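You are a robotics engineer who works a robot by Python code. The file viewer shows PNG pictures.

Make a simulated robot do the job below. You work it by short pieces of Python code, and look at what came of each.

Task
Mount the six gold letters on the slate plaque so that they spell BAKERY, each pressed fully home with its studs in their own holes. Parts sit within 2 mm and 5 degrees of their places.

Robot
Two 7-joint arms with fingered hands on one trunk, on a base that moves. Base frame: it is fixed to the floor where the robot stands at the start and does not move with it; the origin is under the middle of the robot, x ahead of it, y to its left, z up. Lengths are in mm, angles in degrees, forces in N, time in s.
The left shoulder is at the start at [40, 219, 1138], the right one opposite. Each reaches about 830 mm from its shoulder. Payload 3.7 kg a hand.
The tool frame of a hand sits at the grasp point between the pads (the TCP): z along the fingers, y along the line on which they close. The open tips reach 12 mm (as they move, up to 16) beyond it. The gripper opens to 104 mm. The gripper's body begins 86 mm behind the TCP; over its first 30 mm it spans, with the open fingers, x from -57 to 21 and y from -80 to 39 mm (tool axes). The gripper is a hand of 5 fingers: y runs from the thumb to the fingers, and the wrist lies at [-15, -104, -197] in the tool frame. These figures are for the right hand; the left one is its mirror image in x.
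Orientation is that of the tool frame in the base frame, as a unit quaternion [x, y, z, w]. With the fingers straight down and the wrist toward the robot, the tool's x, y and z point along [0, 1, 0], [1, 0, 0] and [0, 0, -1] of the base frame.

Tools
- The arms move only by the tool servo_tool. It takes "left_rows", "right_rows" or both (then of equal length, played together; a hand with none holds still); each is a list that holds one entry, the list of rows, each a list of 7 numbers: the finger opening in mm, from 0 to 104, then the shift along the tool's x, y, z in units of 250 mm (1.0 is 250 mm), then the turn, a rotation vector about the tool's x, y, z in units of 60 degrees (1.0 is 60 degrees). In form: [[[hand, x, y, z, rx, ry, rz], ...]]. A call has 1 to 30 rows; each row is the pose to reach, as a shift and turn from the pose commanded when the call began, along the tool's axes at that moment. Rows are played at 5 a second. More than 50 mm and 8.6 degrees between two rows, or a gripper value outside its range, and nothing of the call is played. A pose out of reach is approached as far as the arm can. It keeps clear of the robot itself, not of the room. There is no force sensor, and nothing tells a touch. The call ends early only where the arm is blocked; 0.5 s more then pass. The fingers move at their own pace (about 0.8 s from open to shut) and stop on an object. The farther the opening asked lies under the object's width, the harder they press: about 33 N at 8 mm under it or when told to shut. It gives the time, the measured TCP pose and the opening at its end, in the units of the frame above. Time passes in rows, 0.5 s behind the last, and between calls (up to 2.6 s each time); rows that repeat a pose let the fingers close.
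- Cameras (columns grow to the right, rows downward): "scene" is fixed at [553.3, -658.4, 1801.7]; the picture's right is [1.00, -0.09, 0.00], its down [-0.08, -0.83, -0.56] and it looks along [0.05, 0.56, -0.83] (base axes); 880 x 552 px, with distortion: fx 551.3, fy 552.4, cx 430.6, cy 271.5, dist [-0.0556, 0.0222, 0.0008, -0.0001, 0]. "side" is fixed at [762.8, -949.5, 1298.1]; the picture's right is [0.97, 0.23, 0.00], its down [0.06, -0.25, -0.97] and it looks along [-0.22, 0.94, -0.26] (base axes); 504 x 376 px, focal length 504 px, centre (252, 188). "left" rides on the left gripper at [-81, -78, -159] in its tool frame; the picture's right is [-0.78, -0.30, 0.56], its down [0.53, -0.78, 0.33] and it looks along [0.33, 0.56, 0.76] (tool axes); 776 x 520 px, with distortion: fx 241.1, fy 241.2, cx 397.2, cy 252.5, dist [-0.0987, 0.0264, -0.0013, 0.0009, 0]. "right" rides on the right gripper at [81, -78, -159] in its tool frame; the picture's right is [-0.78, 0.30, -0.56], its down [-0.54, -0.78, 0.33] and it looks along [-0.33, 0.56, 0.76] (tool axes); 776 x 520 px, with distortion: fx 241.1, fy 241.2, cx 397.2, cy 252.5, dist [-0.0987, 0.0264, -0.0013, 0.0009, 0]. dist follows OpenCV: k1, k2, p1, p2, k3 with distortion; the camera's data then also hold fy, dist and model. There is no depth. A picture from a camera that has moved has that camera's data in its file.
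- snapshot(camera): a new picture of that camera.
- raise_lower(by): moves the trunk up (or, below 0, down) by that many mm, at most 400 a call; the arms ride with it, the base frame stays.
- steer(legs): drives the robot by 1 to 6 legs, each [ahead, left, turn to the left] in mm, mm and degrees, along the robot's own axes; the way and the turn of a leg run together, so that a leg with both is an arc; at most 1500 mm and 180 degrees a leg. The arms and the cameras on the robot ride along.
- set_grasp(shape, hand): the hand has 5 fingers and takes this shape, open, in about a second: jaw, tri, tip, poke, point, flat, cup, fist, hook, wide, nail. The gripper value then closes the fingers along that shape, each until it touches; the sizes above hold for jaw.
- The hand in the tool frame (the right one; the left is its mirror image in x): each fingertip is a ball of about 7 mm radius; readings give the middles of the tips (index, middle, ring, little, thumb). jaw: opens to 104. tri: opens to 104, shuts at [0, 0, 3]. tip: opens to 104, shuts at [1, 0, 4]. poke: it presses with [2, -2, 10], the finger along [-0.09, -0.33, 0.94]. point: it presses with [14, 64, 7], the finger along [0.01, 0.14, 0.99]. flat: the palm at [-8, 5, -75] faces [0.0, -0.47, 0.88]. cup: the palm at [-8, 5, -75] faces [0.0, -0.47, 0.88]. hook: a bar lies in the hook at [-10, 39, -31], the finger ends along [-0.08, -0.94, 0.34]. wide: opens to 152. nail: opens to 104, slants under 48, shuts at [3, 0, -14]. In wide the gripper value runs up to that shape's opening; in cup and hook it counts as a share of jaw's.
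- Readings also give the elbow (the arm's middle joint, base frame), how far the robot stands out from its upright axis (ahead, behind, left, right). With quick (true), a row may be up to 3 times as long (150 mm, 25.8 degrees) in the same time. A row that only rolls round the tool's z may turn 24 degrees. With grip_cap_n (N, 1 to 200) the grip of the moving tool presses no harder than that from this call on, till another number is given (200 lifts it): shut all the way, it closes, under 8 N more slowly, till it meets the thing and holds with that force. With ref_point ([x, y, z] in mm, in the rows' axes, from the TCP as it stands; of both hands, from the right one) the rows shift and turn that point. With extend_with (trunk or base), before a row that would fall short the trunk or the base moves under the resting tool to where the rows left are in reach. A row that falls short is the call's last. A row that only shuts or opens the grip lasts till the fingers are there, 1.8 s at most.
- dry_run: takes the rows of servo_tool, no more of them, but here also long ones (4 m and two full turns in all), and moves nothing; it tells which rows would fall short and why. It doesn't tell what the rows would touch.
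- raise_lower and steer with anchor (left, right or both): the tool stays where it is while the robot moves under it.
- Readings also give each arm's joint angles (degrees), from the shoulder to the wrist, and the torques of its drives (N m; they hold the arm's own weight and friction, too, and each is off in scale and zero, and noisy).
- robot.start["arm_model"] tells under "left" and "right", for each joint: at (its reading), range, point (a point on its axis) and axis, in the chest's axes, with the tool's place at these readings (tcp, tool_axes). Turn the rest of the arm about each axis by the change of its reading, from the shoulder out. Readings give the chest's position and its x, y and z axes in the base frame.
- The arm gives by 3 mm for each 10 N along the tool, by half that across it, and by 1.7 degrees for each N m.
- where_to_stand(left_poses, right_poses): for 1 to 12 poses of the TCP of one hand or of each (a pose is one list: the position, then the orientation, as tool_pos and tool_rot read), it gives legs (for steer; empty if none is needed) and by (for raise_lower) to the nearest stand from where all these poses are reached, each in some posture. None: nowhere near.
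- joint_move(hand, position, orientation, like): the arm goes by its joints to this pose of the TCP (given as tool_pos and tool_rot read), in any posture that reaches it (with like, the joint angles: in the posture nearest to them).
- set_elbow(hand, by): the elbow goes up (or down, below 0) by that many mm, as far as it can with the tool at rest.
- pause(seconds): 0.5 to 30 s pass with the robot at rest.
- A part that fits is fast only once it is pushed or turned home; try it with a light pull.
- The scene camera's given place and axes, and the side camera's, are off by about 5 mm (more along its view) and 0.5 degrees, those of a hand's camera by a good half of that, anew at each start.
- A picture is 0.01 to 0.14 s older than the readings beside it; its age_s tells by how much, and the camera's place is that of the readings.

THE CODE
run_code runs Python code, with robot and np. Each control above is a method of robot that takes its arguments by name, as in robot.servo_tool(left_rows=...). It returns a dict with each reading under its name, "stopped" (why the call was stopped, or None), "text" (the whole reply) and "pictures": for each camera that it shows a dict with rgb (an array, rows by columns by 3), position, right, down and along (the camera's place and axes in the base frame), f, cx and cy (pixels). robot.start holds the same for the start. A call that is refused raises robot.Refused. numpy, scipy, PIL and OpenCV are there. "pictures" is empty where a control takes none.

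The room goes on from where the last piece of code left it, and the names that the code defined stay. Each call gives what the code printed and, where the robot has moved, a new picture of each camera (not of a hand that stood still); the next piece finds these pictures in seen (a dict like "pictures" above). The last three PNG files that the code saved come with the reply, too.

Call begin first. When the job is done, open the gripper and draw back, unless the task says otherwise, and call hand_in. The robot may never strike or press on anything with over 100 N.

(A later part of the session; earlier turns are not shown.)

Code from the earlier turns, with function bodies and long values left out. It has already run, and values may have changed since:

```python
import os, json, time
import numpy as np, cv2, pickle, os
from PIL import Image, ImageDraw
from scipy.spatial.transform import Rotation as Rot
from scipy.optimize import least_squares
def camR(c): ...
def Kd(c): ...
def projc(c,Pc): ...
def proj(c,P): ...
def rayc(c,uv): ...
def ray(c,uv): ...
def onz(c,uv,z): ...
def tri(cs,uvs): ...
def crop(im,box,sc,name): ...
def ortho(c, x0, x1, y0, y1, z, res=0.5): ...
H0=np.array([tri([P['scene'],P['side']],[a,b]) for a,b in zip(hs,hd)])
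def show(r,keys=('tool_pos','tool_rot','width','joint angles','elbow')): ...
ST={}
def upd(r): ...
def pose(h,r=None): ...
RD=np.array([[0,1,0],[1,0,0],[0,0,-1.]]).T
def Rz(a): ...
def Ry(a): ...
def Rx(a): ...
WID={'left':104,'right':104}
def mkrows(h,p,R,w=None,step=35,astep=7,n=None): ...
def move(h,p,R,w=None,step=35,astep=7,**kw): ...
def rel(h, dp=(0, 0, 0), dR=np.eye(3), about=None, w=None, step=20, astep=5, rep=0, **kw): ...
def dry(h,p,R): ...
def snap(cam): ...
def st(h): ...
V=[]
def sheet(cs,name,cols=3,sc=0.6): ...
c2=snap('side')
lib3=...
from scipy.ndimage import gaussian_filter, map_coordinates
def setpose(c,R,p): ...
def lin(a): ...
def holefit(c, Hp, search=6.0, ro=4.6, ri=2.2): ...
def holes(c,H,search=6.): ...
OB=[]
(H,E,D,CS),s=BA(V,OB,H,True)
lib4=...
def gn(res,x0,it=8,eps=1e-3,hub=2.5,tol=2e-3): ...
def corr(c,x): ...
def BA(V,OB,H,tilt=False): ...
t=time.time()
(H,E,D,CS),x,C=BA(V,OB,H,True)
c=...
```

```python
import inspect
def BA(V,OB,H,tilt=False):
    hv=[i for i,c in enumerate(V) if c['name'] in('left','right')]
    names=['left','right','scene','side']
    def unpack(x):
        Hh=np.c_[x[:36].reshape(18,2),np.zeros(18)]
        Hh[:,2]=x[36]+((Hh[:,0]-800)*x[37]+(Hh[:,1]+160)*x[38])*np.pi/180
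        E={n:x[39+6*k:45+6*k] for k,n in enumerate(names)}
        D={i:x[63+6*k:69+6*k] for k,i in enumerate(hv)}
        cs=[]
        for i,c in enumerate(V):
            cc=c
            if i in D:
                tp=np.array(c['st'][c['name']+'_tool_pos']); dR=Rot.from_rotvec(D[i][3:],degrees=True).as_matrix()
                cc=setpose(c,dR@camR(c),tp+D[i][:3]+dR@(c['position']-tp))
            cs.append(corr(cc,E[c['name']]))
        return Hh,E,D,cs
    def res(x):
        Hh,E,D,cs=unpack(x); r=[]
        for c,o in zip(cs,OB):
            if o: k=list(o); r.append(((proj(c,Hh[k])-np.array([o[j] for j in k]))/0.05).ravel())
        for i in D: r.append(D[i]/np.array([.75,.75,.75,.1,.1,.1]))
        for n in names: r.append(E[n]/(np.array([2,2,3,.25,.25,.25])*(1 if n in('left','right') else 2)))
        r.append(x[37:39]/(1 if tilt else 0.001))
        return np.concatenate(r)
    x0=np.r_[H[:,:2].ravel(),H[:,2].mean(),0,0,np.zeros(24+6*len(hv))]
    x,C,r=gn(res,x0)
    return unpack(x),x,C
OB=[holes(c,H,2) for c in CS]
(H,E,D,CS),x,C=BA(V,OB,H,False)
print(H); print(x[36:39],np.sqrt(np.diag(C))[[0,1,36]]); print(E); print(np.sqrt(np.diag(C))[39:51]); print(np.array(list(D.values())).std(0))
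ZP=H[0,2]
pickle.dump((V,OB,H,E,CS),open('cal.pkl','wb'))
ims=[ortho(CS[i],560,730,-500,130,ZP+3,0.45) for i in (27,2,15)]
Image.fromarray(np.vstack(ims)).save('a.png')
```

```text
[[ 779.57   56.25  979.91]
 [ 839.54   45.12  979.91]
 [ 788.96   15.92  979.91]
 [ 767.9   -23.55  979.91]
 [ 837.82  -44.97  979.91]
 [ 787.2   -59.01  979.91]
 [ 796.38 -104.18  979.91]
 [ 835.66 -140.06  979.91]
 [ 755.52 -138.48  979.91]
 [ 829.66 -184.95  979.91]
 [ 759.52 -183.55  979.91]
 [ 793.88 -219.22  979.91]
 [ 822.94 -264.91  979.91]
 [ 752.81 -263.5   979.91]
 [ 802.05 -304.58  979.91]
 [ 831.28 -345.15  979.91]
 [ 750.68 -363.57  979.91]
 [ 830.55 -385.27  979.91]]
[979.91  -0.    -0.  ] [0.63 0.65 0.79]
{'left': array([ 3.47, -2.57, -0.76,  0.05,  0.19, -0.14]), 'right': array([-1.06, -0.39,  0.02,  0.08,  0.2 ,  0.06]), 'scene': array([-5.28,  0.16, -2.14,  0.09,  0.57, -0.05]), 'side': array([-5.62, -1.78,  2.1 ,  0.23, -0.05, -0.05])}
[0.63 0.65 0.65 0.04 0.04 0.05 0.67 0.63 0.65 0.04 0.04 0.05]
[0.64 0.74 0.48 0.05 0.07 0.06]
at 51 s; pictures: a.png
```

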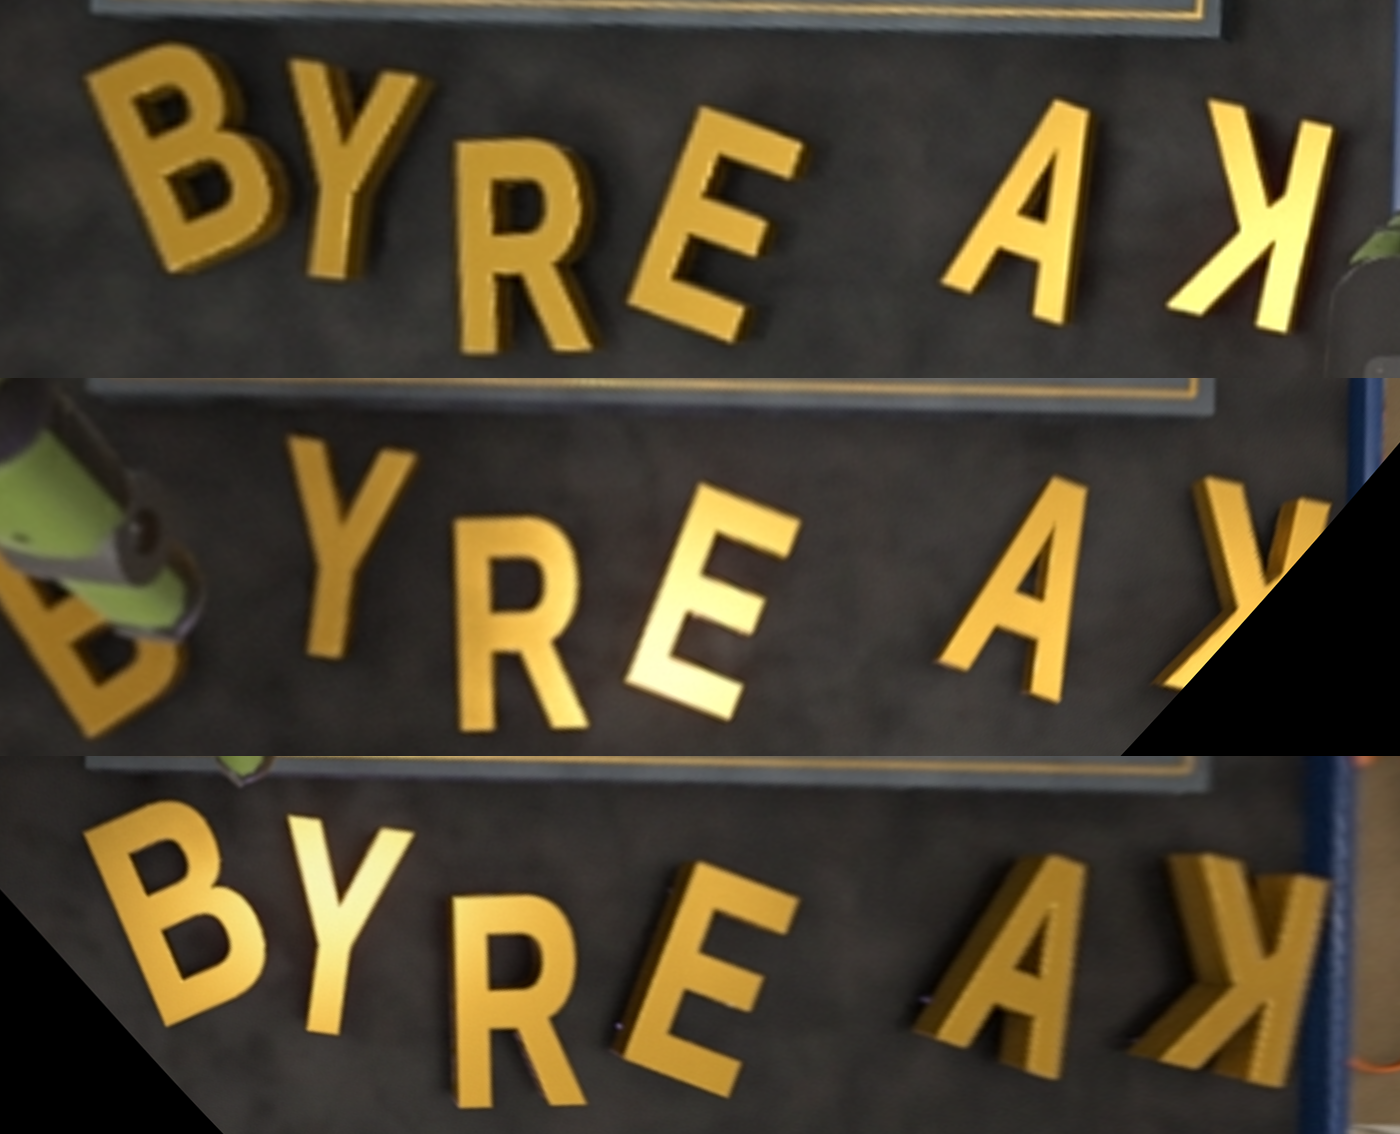

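```python
def gold(im):
    f=im.astype(np.float32); return (f[...,0]-f[...,2])/(f[...,0]+25)
def isgold(im):
    f=im.astype(np.float32); return (f[...,0]-f[...,2]>45)&(f[...,0]>f[...,1]-2)
res_=0.25; X1,Y1=730,130
def red(im): return im[...,0].astype(np.float32)
boxes={'B':(600,725,0,105),'Y':(595,715,-65,5),'R':(565,680,-150,-65),'E':(570,695,-240,-145),'A':(575,700,-370,-285),'K':(570,700,-480,-385)}
use={'B':[8,15,23,16],'Y':[8,15,9,23,22],'R':[10,15,9,23,22,21],'E':[2,10,11,20,21,9],'A':[2,11,12,17,20,27],'K':[12,17,27,4,3]}
rows=[]
for L,b in boxes.items():
    ims=[cv2.resize(ortho(CS[i],b[0],b[0]+130,b[3]-105,b[3],ZP+4,0.5),(210,260)) for i in use[L]]
    while len(ims)<6: ims.append(ims[0]*0)
    rows.append(np.hstack(ims))
Image.fromarray(np.vstack(rows[:3])).save('a.png');Image.fromarray(np.vstack(rows[3:])).save('b.png')
```

```text
at 51 s; pictures: a.png, b.png
```

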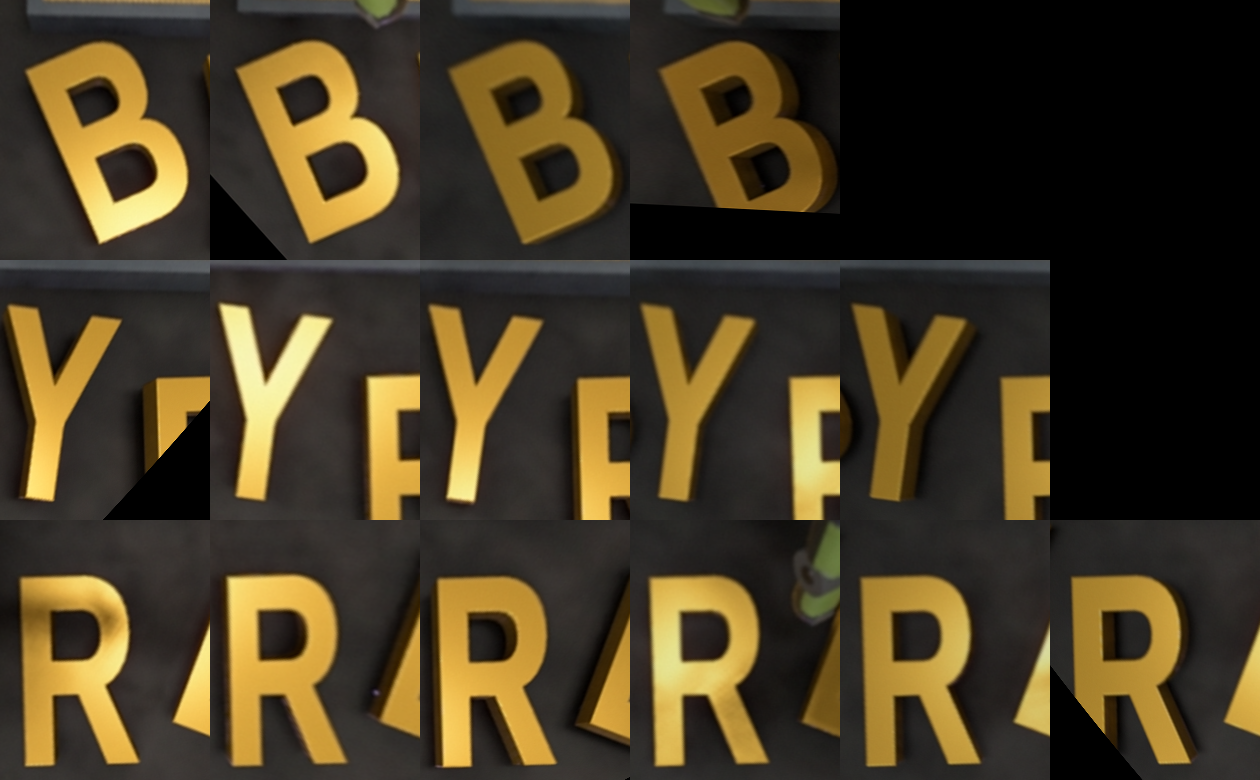

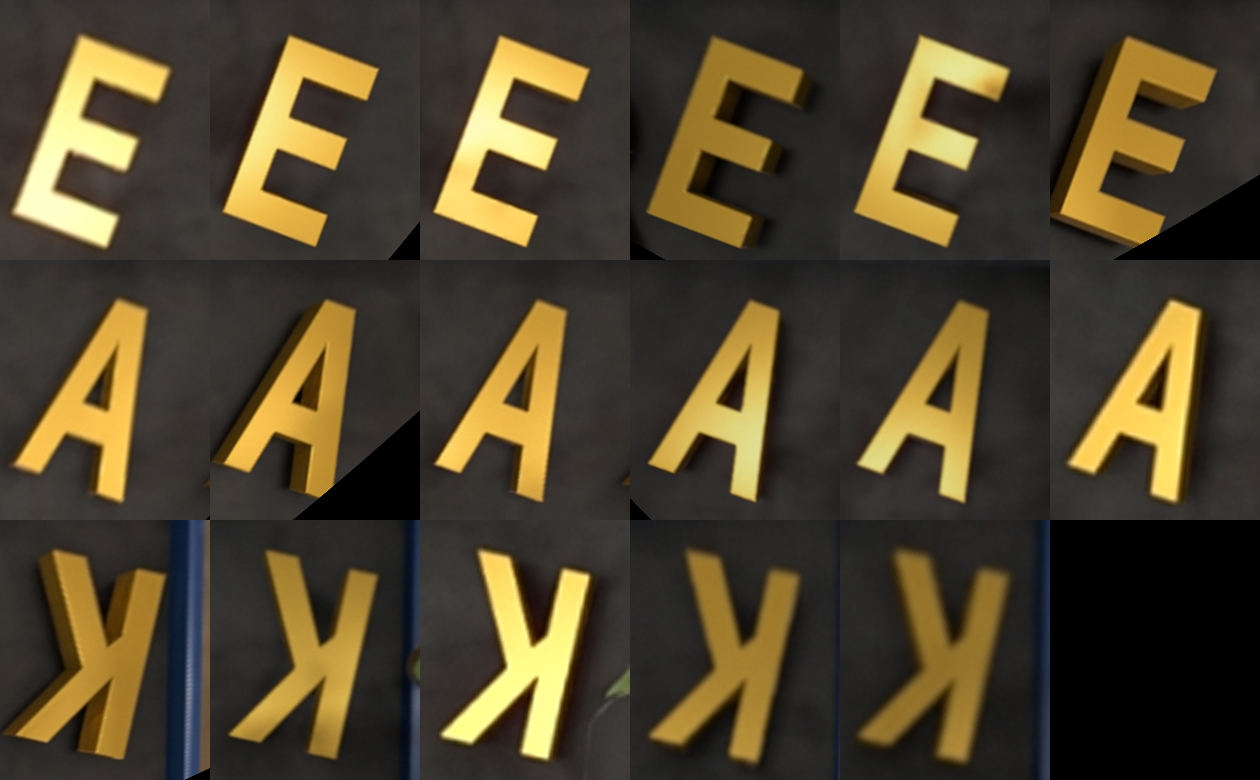

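```python
best={'B':15,'Y':9,'R':22,'E':10,'A':20,'K':17}
seed={'B':(660,65),'Y':(630,-18),'R':(625,-84),'E':(635,-172),'A':(625,-330),'K':(625,-440)}
yaw0={'B':23,'Y':-5,'R':1.5,'E':-20.5,'A':-18.5,'K':167}
# letter frame: u right, v up, w out of the face; origin on the top face
RL0=np.array([[0,-1,0],[1,0,0],[0,0,1.]]).T
M={};LP={};ims=[]
for L,b in boxes.items():
    im=ortho(CS[best[L]],b[0]-5,b[0]+130,b[3]-105,b[3]+5,ZP+4,0.25)
    g=im[...,0].astype(np.float32); gm=isgold(im)
    loc=cv2.dilate(g,np.ones((15,15))); m=((g>(loc+55)/2)&gm).astype(np.uint8)
    n,lab=cv2.connectedComponents(m); si=int((b[0]+130-seed[L][0])/.25); sj=int((b[3]+5-seed[L][1])/.25)
    ii,jj=np.nonzero(lab); k=np.argmin((ii-si)**2+(jj-sj)**2); m=(lab==lab[ii[k],jj[k]]).astype(np.uint8)
    cs_,hi=cv2.findContours(m,cv2.RETR_CCOMP,cv2.CHAIN_APPROX_NONE)
    loops=[]
    R=Rz(yaw0[L])@RL0
    for cc,hh in zip(cs_,hi[0]):
        if cv2.contourArea(cc)<500: continue
        a=cv2.approxPolyDP(cc,(2.6 if L in 'BR' else 5),True)[:,0].astype(float)
        Pw=np.c_[b[0]+130-a[:,1]*.25,b[3]+5-a[:,0]*.25,np.zeros(len(a))]
        q=(Pw@R)[:,:2]
        ar=np.sum(q[:,0]*np.roll(q[:,1],-1)-q[:,1]*np.roll(q[:,0],-1))
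        if (ar>0)!=(hh[3]<0): q=q[::-1]
        loops.append((hh[3]>=0,q))
    loops=[q for _,q in sorted(loops,key=lambda t:t[0])]
    cen=(loops[0].max(0)+loops[0].min(0))/2
    M[L]=[q-cen for q in loops]; p=R@np.r_[cen,0]; p[2]=ZP+4; LP[L]=(R,p)
    print(L,p,[np.round(q,1).tolist() for q in M[L]])
```

```text
B [663.21  47.65 983.91] [[[13.4, 44.6], [2.8, 47.2], [-28.1, 46.7], [-27.9, -47.0], [1.9, -47.2], [11.0, -46.2], [19.6, -41.9], [24.8, -35.5], [27.0, -30.2], [28.1, -23.8], [27.3, -12.1], [25.6, -6.7], [22.7, -2.5], [15.4, 2.7], [19.8, 6.6], [23.1, 12.5], [24.4, 20.6], [24.0, 28.7], [20.4, 38.7]], [[10.8, -9.4], [13.0, -13.9], [13.6, -18.2], [12.8, -24.7], [10.8, -28.2], [3.8, -31.2], [-12.8, -31.2], [-13.8, -24.5], [-13.3, -6.8], [4.0, -6.3], [8.8, -7.8]], [[7.7, 28.6], [9.2, 25.7], [10.1, 19.6], [9.6, 15.8], [7.4, 11.9], [1.0, 9.7], [-13.0, 9.9], [-13.8, 13.2], [-13.5, 30.5], [1.1, 31.1]]]
Y [652.24 -23.85 983.91] [[[-27.9, 47.8], [-10.0, -7.4], [-11.6, -46.4], [1.8, -47.8], [4.2, -9.4], [27.9, 44.6], [13.5, 45.4], [-2.0, 10.6], [-13.7, 46.2]]]
R [ 619.89 -105.12  983.91] [[[11.6, 45.3], [4.4, 47.0], [-28.2, 46.6], [-27.6, -46.9], [-14.1, -46.8], [-14.0, -12.5], [-3.9, -11.8], [-0.5, -12.9], [12.4, -46.2], [13.6, -47.0], [28.2, -46.6], [12.7, -8.7], [19.6, -1.7], [22.5, 3.8], [25.0, 15.2], [24.8, 24.7], [23.4, 31.0], [20.6, 37.6], [17.5, 41.4]], [[7.1, 28.4], [9.8, 25.1], [10.9, 20.8], [10.7, 13.1], [8.3, 7.9], [5.3, 5.5], [1.7, 4.6], [-13.5, 5.0], [-13.9, 29.5], [3.4, 30.0]]]
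E [ 629.72 -190.75  983.91] [[[-23.9, 46.9], [-24.5, -46.5], [24.5, -46.9], [24.5, -30.6], [-8.6, -30.4], [-10.8, -28.3], [-10.1, -8.0], [19.7, -7.8], [20.3, 8.7], [-10.1, 9.1], [-10.6, 29.2], [22.9, 30.8], [23.1, 46.8]]]
A [ 637.9  -334.73  983.91] [[[-5.0, 47.2], [-27.9, -45.6], [-14.5, -45.6], [-8.8, -23.4], [8.1, -23.3], [11.4, -26.1], [15.6, -46.6], [27.9, -47.2], [9.7, 46.0]], [[1.7, 23.4], [7.6, -6.1], [-4.5, -6.9], [-5.0, -1.6]]]
K [ 632.98 -430.49  983.91] [[[27.7, -46.5], [27.8, -43.9], [1.7, 7.0], [25.9, 46.8], [10.2, 47.0], [-13.7, 9.1], [-14.9, 46.6], [-27.7, 46.7], [-27.8, -46.2], [-15.6, -47.0], [-14.1, -45.6], [-14.3, -13.8], [-8.4, -6.1], [12.1, -46.0]]]
at 51 s; pictures: none, as the robot has not moved
```

```python
lib5=r'''
def inpoly(loops,q):
    ins=np.zeros(len(q),bool)
    for a in loops:
        b=np.roll(a,-1,0); x=q[:,0:1]; y=q[:,1:2]
        cr=((a[:,1]>y)!=(b[:,1]>y))&(x<(b[:,0]-a[:,0])*(y-a[:,1])/(b[:,1]-a[:,1]+1e-12)+a[:,0])
        ins^=(cr.sum(1)%2==1)
    return ins
def edges(loops):
    I=[];o=0
    for a in loops:
        n=len(a); I+=[(o+i,o+(i+1)%n,o+(i-1)%n,o+(i+2)%n) for i in range(n)]; o+=n
    return np.array(I)
def samples(loops,sp=1.5,mg=1.8):
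    Vx=np.vstack(loops); S=[]
    for i,j,h,k in edges(loops):
        d=Vx[j]-Vx[i]; l=np.linalg.norm(d); u=d/l
        ca=np.dot(u,(Vx[i]-Vx[h])/np.linalg.norm(Vx[i]-Vx[h])); cb=np.dot(u,(Vx[k]-Vx[j])/np.linalg.norm(Vx[k]-Vx[j]))
        a=mg if ca<0.85 else sp/2; b=mg if cb<0.85 else sp/2
        if l-a-b<0: ts=[l/2] if l>2.5 or min(ca,cb)>=0.85 else []
        else: ts=np.linspace(a,l-b,max(1,int((l-a-b)/sp)+1)) if l-a-b>sp else [(a+l-b)/2]
        S+=[(i,j,t/l) for t in ts]
    S=np.array(S); return S[:,0].astype(int),S[:,1].astype(int),S[:,2]
def goldc(f):
    return (f[...,0]-f[...,2]>22)&(f[...,0]>f[...,1]-3)&((f[...,0]-f[...,2])>0.22*f[...,0])
def bil(im,uv):
    return cv2.remap(im,uv[...,0].astype(np.float32),uv[...,1].astype(np.float32),cv2.INTER_CUBIC,borderMode=cv2.BORDER_REPLICATE)
GAM={'left':1.,'right':1.,'scene':1.,'side':1.}
def meas(c,loops,T,R,p,W=2.0,crease=True,sp=1.5,zmin=None):
    i,j,t=samples(loops,sp); Vx=np.vstack(loops); q=Vx[i]+(Vx[j]-Vx[i])*t[:,None]
    d=Vx[j]-Vx[i]; d/=np.linalg.norm(d,axis=1)[:,None]; n=np.c_[d[:,1],-d[:,0]]
    Cc=R.T@(c['position']-p); facing=((Cc[:2]-q)*n).sum(1)>0
    im=c['rgb'].astype(np.float32); h,w=im.shape[:2]; out=[]
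    for lev in (0,1):
        z=-T*lev; fv=(Cc[2]>0) if lev==0 else (Cc[2]<-T)
        P3=np.c_[q,np.full(len(q),z)]; Pw=P3@R.T+p
        Pc=(Pw-c['position'])@camR(c)
        ok=(facing|fv)&(Pc[:,2]>10)&(np.hypot(Pc[:,0],Pc[:,1])<1.9*Pc[:,2])
        cre=facing&fv
        if not crease: ok&=~cre
        if not ok.any(): continue
        uv=proj(c,Pw); tg=proj(c,Pw+np.c_[d,0*t]@R.T*0.3)-uv; tg/=np.linalg.norm(tg,axis=1)[:,None]+1e-12
        nn=np.c_[tg[:,1],-tg[:,0]]
        wall=proj(c,np.c_[q,np.full(len(q),-T*(1-lev))]@R.T+p)-uv; ww=(wall*nn).sum(1)
        fo=((proj(c,Pw+np.c_[n,0*t]@R.T)-uv)*nn).sum(1)
        sg=np.sign(fo) if fv else -np.sign(ww)
        nn*=sg[:,None]
        ok&=~(facing&(np.abs(ww)<3.5)&((np.abs(ww)>0.25)|(not fv)))
        if fv: ok&=(np.abs(fo)*13>3.5)|~facing
        if fv: cre=cre&(np.abs(ww)>0.25)
        if not fv:
            v=Cc-P3; hit=np.zeros(len(q),bool)
            for s in np.r_[1,2,3,4.5,6:100:2.]:
                X=P3+v/np.linalg.norm(v,axis=1)[:,None]*s; inz=(X[:,2]<0)&(X[:,2]>-T)
                if not inz.any(): break
                hit|=inz&inpoly(loops,X[:,:2]+n*0.05)
            ok&=~hit
            if zmin is not None and lev==1: ok&=Pw[:,2]>zmin
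        ok&=(uv[:,0]>W+4)&(uv[:,0]<w-W-5)&(uv[:,1]>W+4)&(uv[:,1]<h-W-5)
        k=np.nonzero(ok)[0]
        if not len(k): continue
        s=np.arange(-W-3,W+3.01,0.25)
        G=uv[k,None]+nn[k,None]*s[None,:,None]
        pr=sum(bil(im,G+tg[k,None]*o) for o in(-0.6,0,0.6))/3
        gr=np.linalg.norm(pr[:,4:]-pr[:,:-4],axis=2); sc=s[2:-2]
        m=np.abs(sc)<=W; gi=np.argmax(gr*m*(1-0.3*(sc/W)**2),1); a=np.arange(len(k))
        pk=(gr[a,gi]>=gr[a,gi-1])&(gr[a,gi]>=gr[a,gi+1])
        c0=gi+2; idx=c0[:,None]+np.arange(-8,9); loc=pr[a[:,None],idx]
        ci=loc[:,:2].mean(1); co=loc[:,-2:].mean(1)
        g=GAM[c['name']]; lg=255*(np.clip(loc,0,None)/255)**g; cig=lg[:,:2].mean(1); cog=lg[:,-2:].mean(1)
        df=cig-cog; al=((lg-cog[:,None])*df[:,None]).sum(2)/((df*df).sum(1)[:,None]+1e-6)
        off=s[c0]+((al[:,1:]+al[:,:-1]).sum(1)/2*0.25-2)
        con=np.linalg.norm(ci-co,axis=1)
        good=pk&goldc(ci)&(con>22)&(np.abs(off-s[c0])<0.6)&(al.max(1)<1.35)&(al.min(1)>-0.35)
        good&=np.where(cre[k],goldc(co),True)
        for b in np.nonzero(good)[0]:
            kk=k[b]; out.append((i[kk],j[kk],t[kk],lev,*(uv[kk]+nn[kk]*off[b]),*nn[kk],cre[kk],min(1,con[b]/70),np.sign(ci[b].sum()-co[b].sum())))
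    return np.array(out).reshape(-1,11)
def eres(c,m,Vx,T,R,p,bias=0):
    i=m[:,0].astype(int); j=m[:,1].astype(int); q=Vx[i]+(Vx[j]-Vx[i])*m[:,2:3]
    uv=proj(c,np.c_[q,-T*m[:,3]]@R.T+p)
    return ((uv-m[:,4:6])*m[:,6:8]).sum(1)+bias*m[:,10]
def dpose(R,p,x): return Rot.from_rotvec(x[3:6],degrees=True).as_matrix()@R,p+x[:3]
def overlay(c,loops,T,R,p,m=None,sc=4,pad=18,extra=None,draw=True):
    Vx=np.vstack(loops); uv=proj(c,np.r_[np.c_[Vx,0*Vx[:,0]],np.c_[Vx,0*Vx[:,0]-T]]@R.T+p)
    h,w=c['rgb'].shape[:2]
    lo=np.clip(uv.min(0)-pad,0,[w-20,h-20]).astype(int); hi=np.clip(uv.max(0)+pad,lo+10,[w,h]).astype(int)
    if sc is None: sc=640/(hi-lo).max()
    im=cv2.resize(c['rgb'][lo[1]:hi[1],lo[0]:hi[0]],None,fx=sc,fy=sc,interpolation=cv2.INTER_CUBIC)
    f=lambda u: np.round(((u-lo+.5)*sc-.5)*16).astype(np.int32)
    if draw:
      for a in loops:
        b=np.roll(a,-1,0); q=(a[:,None]+(b-a)[:,None]*np.linspace(0,1,6)[None,:,None]).reshape(-1,2)
        cv2.polylines(im,[f(proj(c,np.c_[q,0*q[:,0]]@R.T+p))],True,(0,80,255),1,cv2.LINE_AA,4)
    if m is not None:
        for r in m: cv2.circle(im,tuple(map(int,f(r[4:6]))),20,(255,0,255) if r[8] else ((0,255,0) if r[3]==0 else (255,0,0)),-1,cv2.LINE_AA,4)
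    if extra is not None:
        for X,col in extra:
            for u in proj(c,np.atleast_2d(X)): cv2.circle(im,tuple(map(int,f(u))),28,col,-1,cv2.LINE_AA,4)
    return im
def tile(ims,name,cols=2):
    h=max(i.shape[0] for i in ims); w=max(i.shape[1] for i in ims); rows=(len(ims)+cols-1)//cols
    o=np.zeros((h*rows,w*cols,3),np.uint8)
    for k,i in enumerate(ims): o[k//cols*h:k//cols*h+i.shape[0],k%cols*w:k%cols*w+i.shape[1]]=i
    Image.fromarray(o).save(name)
'''
open('lib5.py','w').write(lib5); exec(lib5)
def arc(cx,cy,a,b,t0,t1,n):
    t=np.radians(np.linspace(t0,t1,n)); return np.c_[cx+a*np.cos(t),cy+b*np.sin(t)].tolist()
M={'B':[np.array([[-28,-47.2]]+arc(5,-22.5,23,24.7,-90,50,10)+[[15.4,2.5]]+arc(2,22,22.4,25.2,-35,90,9)+[[-28,47.2]]),
        np.array([[-13.7,-31],[-13.7,-6.4]]+arc(3,-18.7,10.6,12.3,90,-90,8)),
        np.array([[-13.7,9.7],[-13.7,31]]+arc(0.5,20.3,9.6,10.6,90,-90,8))],
   'Y':[np.array([[-27.9,47.8],[-10,-8],[-11.6,-46.6],[2.4,-47.6],[4.2,-9],[28.2,44.6],[13.5,45.4],[-2,10],[-13.5,46.8]])],
   'R':[np.array([[-28.2,47],[-28,-47],[-14,-47],[-14,-12],[-1,-12],[12.8,-47],[28.2,-47],[12.7,-8.7]]+arc(2,17.6,23,29.4,-48,90,11)),
        np.array([[-13.8,4.7],[-13.8,30]]+arc(1,17.4,10,12.6,90,-90,8))],
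   'E':[np.array([[-24.3,47],[-24.5,-47],[24.5,-47],[24.5,-30.6],[-10.3,-30.4],[-10.2,-8],[20,-7.8],[20,8.7],[-10.2,9],[-10.2,30.6],[23,30.8],[23,47]])],
   'A':[np.array([[-5,47.2],[-28,-45.8],[-14.5,-46],[-8.8,-23.3],[10.8,-23.6],[15.6,-46.8],[28.5,-47.2],[9.7,46.8]]),np.array([[1.9,25],[7.8,-6.8],[-5.6,-6.8]])],
   'K':[np.array([[28.6,-47],[1.7,7],[26,47],[10.2,47],[-14,8],[-14.2,47],[-27.8,47],[-27.8,-47],[-14.2,-47],[-14.2,-14],[-8.4,-6.1],[12.5,-47]])]}
TH=14.
ims=[]
for L,i in [('B',8),('E',9),('K',12),('A',11),('R',21),('K',28)]:
    m=meas(CS[i],M[L],TH,*LP[L],W=2.5); ims.append(overlay(CS[i],M[L],TH,*LP[L],m,sc=None,pad=8))
tile(ims,'a.png',3)
```

```text
at 51 s; pictures: a.png
```

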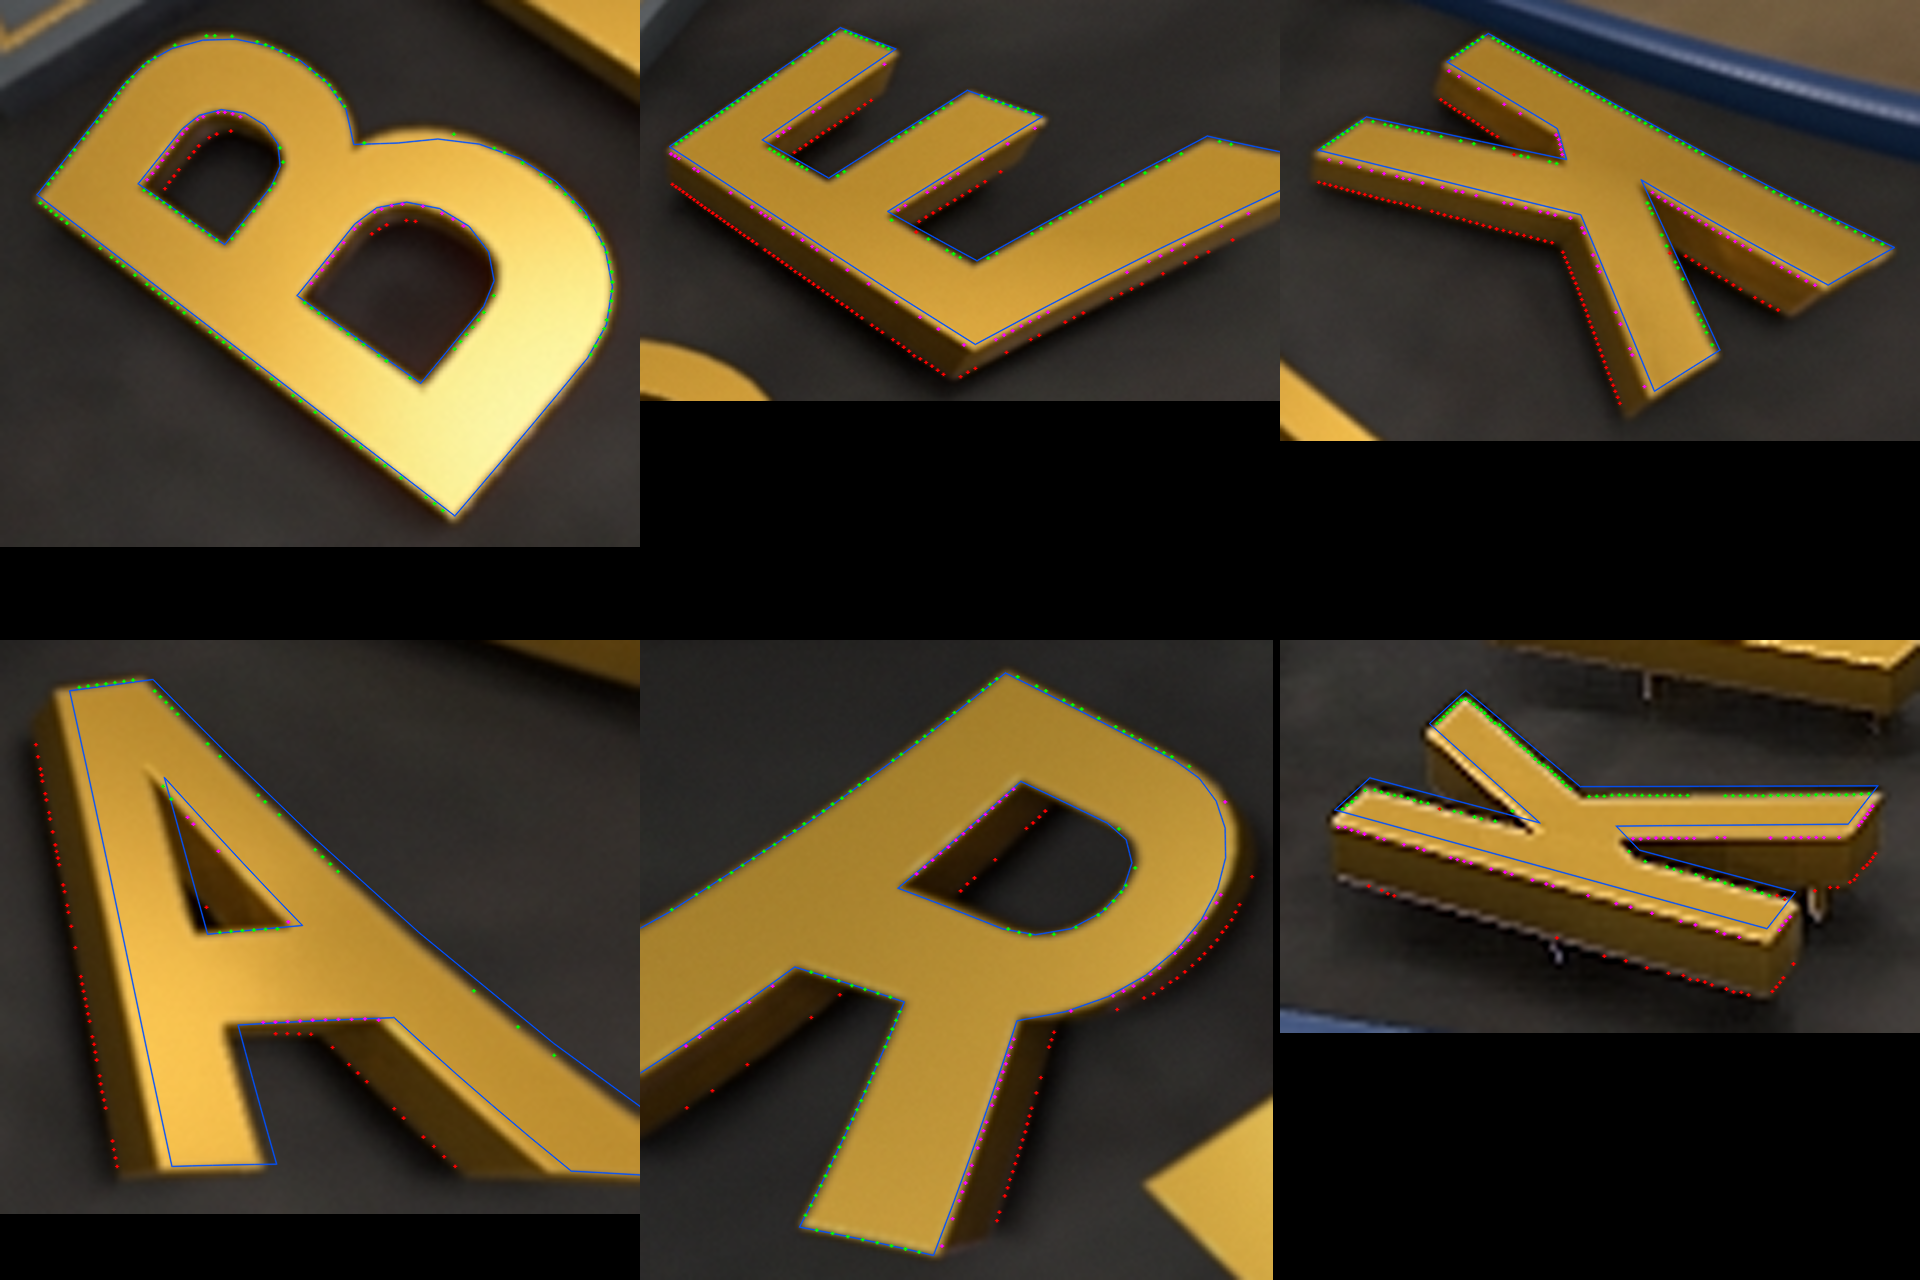

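```python
def split(Vx,loops):
    o=0;r=[]
    for a in loops: r.append(Vx[o:o+len(a)].copy()); o+=len(a)
    return r
def fitshape(L,cs,T,W,fixT=False):
    loops=M[L]; R,p=LP[L]; V0=np.vstack(loops); nv=V0.size
    ms=[(c,meas(c,loops,T,R,p,W=W)) for c in cs]; ms=[(c,m) for c,m in ms if len(m)>40]
    def un(x):
        Rr,pp=dpose(R,p,np.r_[0,0,x[nv],x[nv+1],x[nv+2],0]); return V0+x[:nv].reshape(-1,2),Rr,pp,T+x[nv+3]
    def res(x):
        Vx,Rr,pp,Tt=un(x); r=[x[:nv]/0.7,[x[nv+3]/(0.001 if fixT else 5)]]
        for k,(c,m) in enumerate(ms):
            y=x[nv+4+3*k:nv+7+3*k]
            r.append((eres(c,m,Vx,Tt,Rr,pp,y[2])+m[:,6:8]@y[:2])*m[:,9]/0.25); r.append(y/[0.1,0.1,0.03])
        return np.concatenate(r)
    x,C,r=gn(res,np.zeros(nv+4+3*len(ms)),it=3,hub=1.0)
    Vx,Rr,pp,Tt=un(x); M[L]=split(Vx,loops); LP[L]=(Rr,pp)
    y=x[nv+4:].reshape(-1,3)
    return Tt,[(c['name'],len(m),np.round(y[k],2).tolist()) for k,(c,m) in enumerate(ms)],np.median(np.abs(r))*0.25*1.48
t=time.time()
for L in 'BAKERY':
    cs=[c for i,c in enumerate(CS) if i>=8 or (L!='B' and i>=2)]
    T=14.
    LP[L][1][2]-=1.5
    for W in (3.5,2.5,1.5,1.2):
        T,info,rms=fitshape(L,cs,T,W)
    R,p=LP[L]; print(L,'T %.2f rms %.2f'%(T,rms),p,'normal',R[:,2]*57.3,time.time()-t)
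    print('  ',[np.round(q,1).tolist() for q in M[L]])
    if L in 'E': print(info)
```

```text
B T 11.48 rms 0.11 [663.21  47.65 981.55] normal [-0.37 -0.14 57.3 ] 5.5892133712768555
   [[[-29.0, -47.7], [5.2, -47.6], [11.8, -46.5], [17.5, -44.0], [22.5, -39.9], [25.8, -34.3], [27.6, -28.7], [28.5, -21.4], [28.0, -13.4], [24.1, -1.8], [18.5, -3.5], [15.9, 2.8], [20.6, 6.9], [23.5, 12.7], [24.9, 20.1], [24.8, 27.2], [23.3, 34.2], [20.2, 40.1], [15.2, 44.5], [8.6, 47.1], [2.6, 47.9], [-28.9, 47.7]], [[-13.6, -31.1], [-13.6, -6.8], [3.3, -6.6], [7.6, -7.6], [11.4, -10.1], [13.0, -16.4], [13.0, -21.9], [11.4, -26.6], [7.9, -30.0], [3.7, -30.8]], [[-13.5, 10.1], [-13.5, 30.6], [1.5, 30.8], [4.3, 30.3], [8.2, 28.0], [9.3, 22.4], [9.1, 17.9], [8.1, 13.5], [4.9, 10.8], [1.0, 10.4]]]
A T 11.63 rms 0.10 [ 637.9  -334.73  981.66] normal [-0.18 -0.03 57.3 ] 8.597266912460327
   [[[-6.0, 48.6], [-28.7, -46.3], [-15.1, -46.5], [-9.5, -22.8], [10.4, -23.1], [15.2, -47.0], [28.8, -47.3], [9.6, 48.2]], [[1.4, 28.3], [7.5, -6.5], [-6.1, -6.1]]]
K T 11.49 rms 0.12 [ 632.98 -430.49  981.6 ] normal [-0.01  0.03 57.3 ] 11.5908043384552
   [[[29.4, -48.0], [1.4, 7.0], [26.9, 47.8], [9.7, 47.7], [-14.4, 8.0], [-14.5, 47.4], [-29.4, 47.4], [-29.2, -48.1], [-14.0, -48.0], [-14.3, -13.2], [-8.9, -5.7], [11.9, -47.8]]]
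E T 11.70 rms 0.08 [ 629.72 -190.75  981.83] normal [-0.13 -0.03 57.3 ] 15.395206689834595
   [[[-24.1, 47.7], [-24.3, -47.4], [25.7, -47.6], [25.8, -30.7], [-10.0, -30.3], [-9.9, -7.9], [21.4, -7.9], [21.5, 9.0], [-9.9, 9.1], [-10.0, 30.6], [24.1, 30.7], [24.1, 47.5]]]
[('left', 180, [0.03, -0.06, 0.02]), ('right', 78, [0.02, -0.28, 0.01]), ('right', 71, [0.09, 0.01, 0.28]), ('left', 117, [0.05, 0.01, -0.13]), ('left', 267, [-0.01, 0.06, 0.26]), ('left', 123, [-0.13, 0.06, -0.02]), ('left', 147, [0.02, -0.01, -0.13]), ('left', 122, [-0.16, 0.19, 0.12]), ('left', 107, [-0.02, 0.05, -0.09]), ('left', 196, [-0.01, 0.24, 0.18]), ('right', 154, [0.1, 0.02, 0.16]), ('right', 138, [-0.14, 0.13, -0.01]), ('right', 136, [0.16, 0.06, -0.02]), ('right', 88, [0.04, -0.03, 0.24]), ('right', 72, [0.04, -0.04, 0.04]), ('scene', 118, [-0.06, -0.03, 0.01]), ('side', 260, [-0.02, 0.08, 0.18])]
R T 11.84 rms 0.09 [ 619.89 -105.12  981.72] normal [-0.1   0.01 57.3 ] 20.497864961624146
   [[[-29.6, 47.6], [-29.3, -47.7], [-14.9, -47.7], [-14.8, -12.4], [-2.0, -12.2], [12.0, -47.6], [28.2, -47.6], [11.9, -8.3], [17.0, -4.3], [20.3, 0.3], [23.3, 7.3], [24.6, 14.9], [24.7, 21.5], [23.9, 28.1], [22.0, 34.5], [18.3, 40.6], [13.4, 44.7], [8.1, 46.9], [3.5, 47.7]], [[-14.8, 4.9], [-14.8, 30.4], [0.9, 30.4], [5.8, 29.3], [8.9, 25.3], [10.0, 20.4], [9.9, 14.1], [8.6, 10.4], [5.4, 5.9], [1.4, 5.0]]]
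Y T 11.70 rms 0.11 [652.24 -23.85 981.79] normal [-0.28 -0.91 57.29] 24.881669998168945
   [[[-28.8, 49.2], [-9.8, -7.9], [-11.6, -47.0], [2.8, -47.7], [4.7, -8.4], [29.1, 46.5], [13.5, 47.2], [-1.8, 10.2], [-13.4, 48.5]]]
at 51 s; pictures: none, as the robot has not moved
```

```python
b=M['B'][0]; b[8]=[27.8,-13.4]; b[9]=[25.6,-6.2]; b[10]=[21.6,-0.6]
for L in 'BY':
    cs=[c for i,c in enumerate(CS) if i>=8 or (L!='B' and i>=2)]
    for W in (2.5,1.5,1.2): T,info,rms=fitshape(L,cs,11.7,W)
    print(L,T,rms,LP[L][1],LP[L][0][:,2]*57.3)
def ang(a,b): return np.degrees(np.arctan2(b[1]-a[1],b[0]-a[0]))
for L in 'BAKERY':
    o=M[L][0]
    a={'B':lambda:ang(o[0],o[-1])-90,'A':lambda:ang((o[1]+o[6])/2,(o[0]+o[7])/2)-90,'K':lambda:ang(o[7],o[6])-90,'E':lambda:ang(o[1],o[0])-90,'R':lambda:ang(o[1],o[0])-90,'Y':lambda:ang((o[2]+o[3])/2,(o[0]+o[5])/2)-90}[L]()
    Q=Rz(a); loops=[q@Q[:2,:2] for q in M[L]]; cen=(loops[0].max(0)+loops[0].min(0))/2
    R,p=LP[L]; R=R@Q; p=p+R@np.r_[cen,0]; M[L]=[q-cen for q in loops]; LP[L]=(R,p)
    print(L,'%.2f'%a,np.ptp(M[L][0],axis=0),[np.round(q,1).tolist() for q in M[L]])
im=ortho(CS[27],700,890,-440,110,ZP,0.4); Image.fromarray(im).save('a.png')
```

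```text
B 11.536779698412692 0.11134246387314528 [663.21  47.65 981.55] [-0.4  -0.15 57.3 ]
Y 11.691749749836616 0.10772697557573559 [652.24 -23.85 981.79] [-0.26 -0.85 57.29]
B -0.11 [57.51 95.7 ] [[[-28.8, -47.8], [5.8, -47.7], [12.5, -46.5], [18.0, -43.9], [22.6, -40.1], [26.0, -34.5], [27.7, -29.4], [28.8, -22.3], [28.2, -13.3], [25.9, -6.2], [21.5, -0.5], [15.9, 2.5], [20.6, 6.5], [23.6, 12.5], [25.0, 19.9], [24.9, 27.3], [23.4, 34.2], [20.3, 40.1], [15.7, 44.3], [9.3, 46.9], [3.1, 47.8], [-28.8, 47.6]], [[-13.3, -31.2], [-13.4, -6.9], [3.6, -6.7], [8.4, -8.0], [11.7, -10.4], [13.1, -16.4], [13.1, -22.1], [11.7, -26.5], [8.5, -30.0], [4.3, -30.8]], [[-13.3, 10.0], [-13.4, 30.5], [1.8, 30.7], [4.2, 30.3], [8.2, 28.0], [9.5, 22.4], [9.3, 18.0], [8.3, 13.5], [5.0, 10.7], [1.2, 10.4]]]
A -1.04 [57.55 95.31] [[[-7.8, 47.7], [-28.8, -47.7], [-15.1, -47.6], [-10.0, -23.8], [9.9, -23.8], [15.1, -47.6], [28.8, -47.6], [7.8, 47.5]], [[-0.0, 27.4], [6.7, -7.3], [-6.9, -7.1]]]
K 0.11 [58.59 95.79] [[[29.3, -47.8], [1.4, 7.1], [27.0, 47.9], [9.8, 47.8], [-14.5, 8.2], [-14.5, 47.6], [-29.3, 47.6], [-29.3, -47.9], [-14.1, -47.8], [-14.4, -13.0], [-8.9, -5.5], [11.8, -47.7]]]
E -0.10 [50.03 95.19] [[[-25.0, 47.6], [-25.0, -47.5], [25.0, -47.6], [25.0, -30.7], [-10.8, -30.4], [-10.7, -7.9], [20.6, -7.9], [20.7, 8.9], [-10.7, 9.0], [-10.9, 30.5], [23.2, 30.7], [23.2, 47.5]]]
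R 0.19 [57.5  95.44] [[[-28.7, 47.7], [-28.7, -47.6], [-14.3, -47.6], [-14.1, -12.3], [-1.3, -12.2], [12.6, -47.7], [28.7, -47.7], [12.7, -8.4], [17.7, -4.4], [21.1, 0.2], [24.1, 7.2], [25.4, 14.8], [25.5, 21.4], [24.7, 28.0], [22.8, 34.5], [19.2, 40.5], [14.3, 44.7], [9.0, 46.9], [4.4, 47.7]], [[-14.1, 4.9], [-14.0, 30.5], [1.8, 30.4], [6.7, 29.3], [9.7, 25.3], [10.8, 20.3], [10.7, 14.1], [9.4, 10.3], [6.2, 5.9], [2.1, 5.0]]]
Y -2.73 [58.   95.39] [[[-29.0, 47.6], [-7.3, -8.6], [-7.2, -47.7], [7.2, -47.7], [7.3, -8.4], [29.0, 47.7], [13.4, 47.6], [-0.1, 9.9], [-13.6, 47.6]]]
at 51 s; pictures: a.png
```

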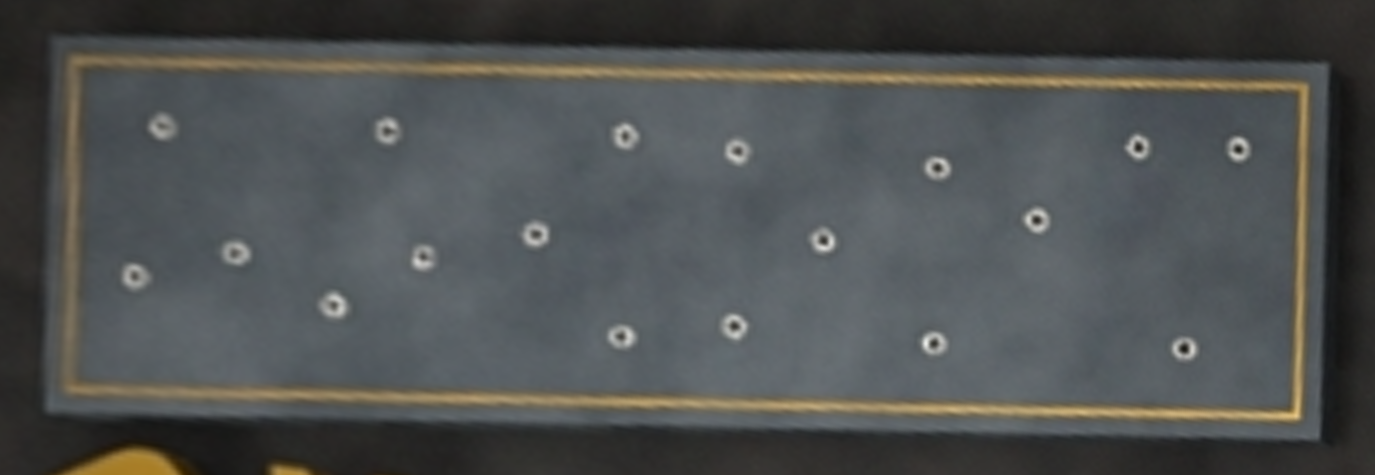

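```python
lib6=r'''
def linepts(pf,sp=6.):
    cx,cy,a,hu,hv=pf; R=Rz(a)@RL0; P=[];Dn=[]
    for s in(-1,1):
        for u in np.arange(-hu+8,hu-7.9,sp): P.append([u,s*hv,0]); Dn.append([1,0,0])
        for v in np.arange(-hv+8,hv-7.9,sp): P.append([s*hu,v,0]); Dn.append([0,1,0])
    return np.array(P),np.array(Dn,float),R,np.array([cx,cy,ZP])
def linemeas(c,pf,W=2.0):
    P,Dn,R,p=linepts(pf); Pw=P@R.T+p; Pc=(Pw-c['position'])@camR(c); im=c['rgb'].astype(np.float32); h,w=im.shape[:2]
    ok=(Pc[:,2]>10)&(np.hypot(Pc[:,0],Pc[:,1])<1.8*Pc[:,2]); k=np.nonzero(ok)[0]; out=[]
    if not len(k): return np.zeros((0,7))
    uv=proj(c,Pw[k]); tg=proj(c,Pw[k]+Dn[k]@R.T*.3)-uv; tg/=np.linalg.norm(tg,axis=1)[:,None]; nn=np.c_[tg[:,1],-tg[:,0]]
    sc=np.abs(((proj(c,Pw[k]+np.cross(Dn[k],[0,0,1])@R.T)-uv)*nn).sum(1))
    for a,kk in enumerate(k):
        hw=1.3*sc[a]+2.0
        if sc[a]*7<hw+0.3 or not(hw+W+3<uv[a,0]<w-hw-W-4 and hw+W+3<uv[a,1]<h-hw-W-4): continue
        s=np.arange(-hw-W,hw+W+.01,.25); G=(uv[a]+nn[a]*s[:,None])[None]+tg[a]*np.array([-1.5,-.75,0,.75,1.5])[:,None,None]
        pr=bil(im,G).mean(0); y=pr[:,0]-pr[:,2]; ys=gaussian_filter(y,4); i=np.argmax(np.where(np.abs(s)<=W,ys,-999))
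        n=int(hw*4)
        if i-n<0 or i+n>=len(s): continue
        f=pr[i-n:i+n+1]; y=f[:,0]-0.0*f[:,2]; yb=f[:,0]-f[:,2]
        e0,e1=f[:2].mean(0),f[-2:].mean(0)
        if np.abs(e0-e1).max()>16 or e0[2]<e0[0]-6 or e1[2]<e1[0]-6 or yb.max()-max(yb[0],yb[-1])<18: continue
        y=y-np.linspace(y[:2].mean(),y[-2:].mean(),len(y))
        if y.max()<15: continue
        y=np.clip(y-0.15*y.max(),0,None); off=(y*s[i-n:i+n+1]).sum()/y.sum()
        out.append((*P[kk],*(uv[a]+nn[a]*off),*nn[a]))
    return np.array(out).reshape(-1,7)
def lres(c,m,pf,pf0=None):
    P=m[:,:3].copy()
    if pf0 is not None: P[:,0]*=pf[3]/pf0[3]; P[:,1]*=pf[4]/pf0[4]
    return ((proj(c,P@(Rz(pf[2])@RL0).T+[pf[0],pf[1],ZP])-m[:,3:5])*m[:,5:7]).sum(1)
'''
open('lib6.py','w').write(lib6); exec(lib6)
PF=np.array([890-238*.4,110-687*.4,-1.2,246.5,65.5])
for W in (3,1.5):
    ms=[(c,linemeas(c,PF,W)) for c in CS]; ms=[(c,m) for c,m in ms if len(m)]
    x,C,r=gn(lambda x:np.concatenate([lres(c,m,x,PF) for c,m in ms])/0.1,PF,hub=1.5); 
    print(x,len(r),np.median(np.abs(r))*0.148); 
    print([(c['name'][:2],len(m),round(float(np.median(np.abs(lres(c,m,x,PF))))*1.48,2)) for c,m in ms]); PF=x
RP=Rz(PF[2])@RL0; pP=np.array([PF[0],PF[1],ZP])
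HP=((H-pP)@RP)[:,:2]; print(HP)
```

```text
[ 794.91 -164.27   -1.22  245.94   65.89] 1763 0.08072797173875892
[('sc', 179, 0.1), ('si', 179, 0.06), ('le', 17, 0.1), ('ri', 88, 0.08), ('ri', 63, 0.08), ('le', 18, 0.09), ('le', 16, 0.1), ('le', 15, 0.1), ('le', 11, 0.08), ('le', 60, 0.06), ('le', 16, 0.16), ('le', 7, 0.06), ('le', 27, 0.1), ('le', 40, 0.09), ('le', 45, 0.12), ('le', 41, 0.05), ('le', 18, 0.12), ('ri', 38, 0.07), ('ri', 17, 0.08), ('ri', 33, 0.06), ('ri', 108, 0.11), ('ri', 29, 0.07), ('ri', 49, 0.06), ('ri', 71, 0.09), ('ri', 105, 0.12), ('ri', 73, 0.08), ('ri', 42, 0.07), ('sc', 179, 0.1), ('si', 179, 0.05)]
[ 794.92 -164.26   -1.22  245.93   65.89] 1733 0.08370162714495505
[('sc', 180, 0.1), ('si', 180, 0.05), ('le', 18, 0.12), ('ri', 89, 0.07), ('ri', 59, 0.1), ('le', 23, 0.09), ('le', 13, 0.08), ('le', 10, 0.13), ('le', 10, 0.07), ('le', 57, 0.06), ('le', 19, 0.16), ('le', 4, 0.02), ('le', 26, 0.09), ('le', 37, 0.08), ('le', 51, 0.12), ('le', 34, 0.08), ('le', 14, 0.11), ('ri', 38, 0.06), ('ri', 21, 0.07), ('ri', 25, 0.08), ('ri', 94, 0.13), ('ri', 35, 0.07), ('ri', 54, 0.05), ('ri', 74, 0.1), ('ri', 88, 0.12), ('ri', 76, 0.09), ('ri', 44, 0.06), ('sc', 180, 0.1), ('si', 180, 0.06)]
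[[-220.14  -20.05]
 [-210.29   40.15]
 [-180.02   -9.79]
 [-140.11  -30.01]
 [-120.18   40.35]
 [-105.07   -9.96]
 [ -60.1     0.18]
 [ -25.06   40.22]
 [ -24.94  -39.94]
 [  19.95   35.17]
 [  20.03  -34.98]
 [  54.97    0.14]
 [ 100.02   30.16]
 [ 100.11  -39.98]
 [ 140.13   10.13]
 [ 180.07   40.21]
 [ 200.2   -39.97]
 [ 220.2    40.34]]
at 51 s; pictures: none, as the robot has not moved
```

```python
STUD={'B':[(-20,-20),(-10,40),(20,-10)],'A':[(-20,-30),(0,40),(15,-10)],'K':[(-20,0),(15,40),(15,-40)],'E':[(-20,35),(-20,-35),(15,0)],'R':[(-20,30),(-20,-40),(20,10)],'Y':[(-20,40),(0,-40),(20,40)]}
STUD={k:np.array(v,float)*1.001 for k,v in STUD.items()}
UC=dict(zip('BAKERY',np.array([-200,-120,-40,40,120,200])*1.001))
def tips(h):
    return np.array(ST['r'][h+'_fingertips'])
def grip(h,w,**kw):
    WID[h]=w; return upd(robot.servo_tool(**{h+'_rows':[[[w,0,0,0,0,0,0]]*2]},**kw))
move('right',[680,-480,1100],RD)
ims=[]
for sh in ('jaw','tri','tip'):
    upd(robot.set_grasp(shape=sh,hand='right'))
    for w in (104,70,30):
        grip('right',w); c=snap('side'); print(sh,w,ST['r']['right_width'],ST['r']['right_fingertips'])
        u=proj(CS[28],pose('right')[0]).astype(int)
        ims.append(cv2.resize(c['rgb'][u[1]-130:u[1]+25,u[0]-95:u[0]+95],None,fx=2.4,fy=2.4,interpolation=cv2.INTER_CUBIC))
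tile(ims,'a.png',3)
```

```text
jaw 104 103.8 [[6.0, 58.0, 2.8], [-11.0, 59.2, 3.7], [-28.4, 59.1, 0.1], [-42.9, 56.7, -18.9], [0.1, -58.4, 2.1]]
jaw 70 67.0 [[5.8, 40.9, 3.3], [-11.4, 41.6, 4.1], [-27.4, 44.3, -0.3], [-42.4, 43.0, -13.2], [0.0, -42.0, 2.9]]
jaw 30 29.1 [[5.9, 20.6, 4.0], [-11.2, 22.4, 4.1], [-26.6, 23.4, 0.1], [-42.8, 24.9, -11.5], [-0.3, -20.6, 3.8]]
tri 104 96.1 [[8.8, 58.3, 3.2], [-8.7, 58.8, 4.5], [-24.6, -7.0, -55.0], [-36.7, -8.0, -60.7], [-0.5, -59.0, 2.0]]
tri 70 69.2 [[9.3, 41.5, 3.8], [-9.3, 41.7, 4.0], [-24.7, -6.5, -56.2], [-36.7, -8.8, -62.9], [0.2, -42.3, 2.7]]
tri 30 29.6 [[8.9, 22.7, 3.4], [-9.4, 21.9, 4.0], [-24.7, -6.5, -56.2], [-35.0, -8.8, -62.2], [-0.2, -24.4, 2.8]]
tip 104 96.5 [[0.2, 58.0, 1.8], [-9.8, -4.3, -46.4], [-25.0, -7.4, -54.8], [-35.0, -8.8, -62.2], [0.4, -60.3, 2.1]]
tip 70 68.7 [[-0.4, 41.9, 3.3], [-9.3, -4.1, -47.9], [-23.6, -8.1, -55.8], [-35.0, -8.8, -62.2], [0.1, -42.3, 3.2]]
tip 30 24.8 [[0.1, 20.8, 3.8], [-9.8, -3.5, -46.1], [-24.7, -7.8, -55.5], [-36.9, -8.0, -61.5], [0.0, -21.5, 2.5]]
at 67 s; pictures: scene, right, side, a.png
```

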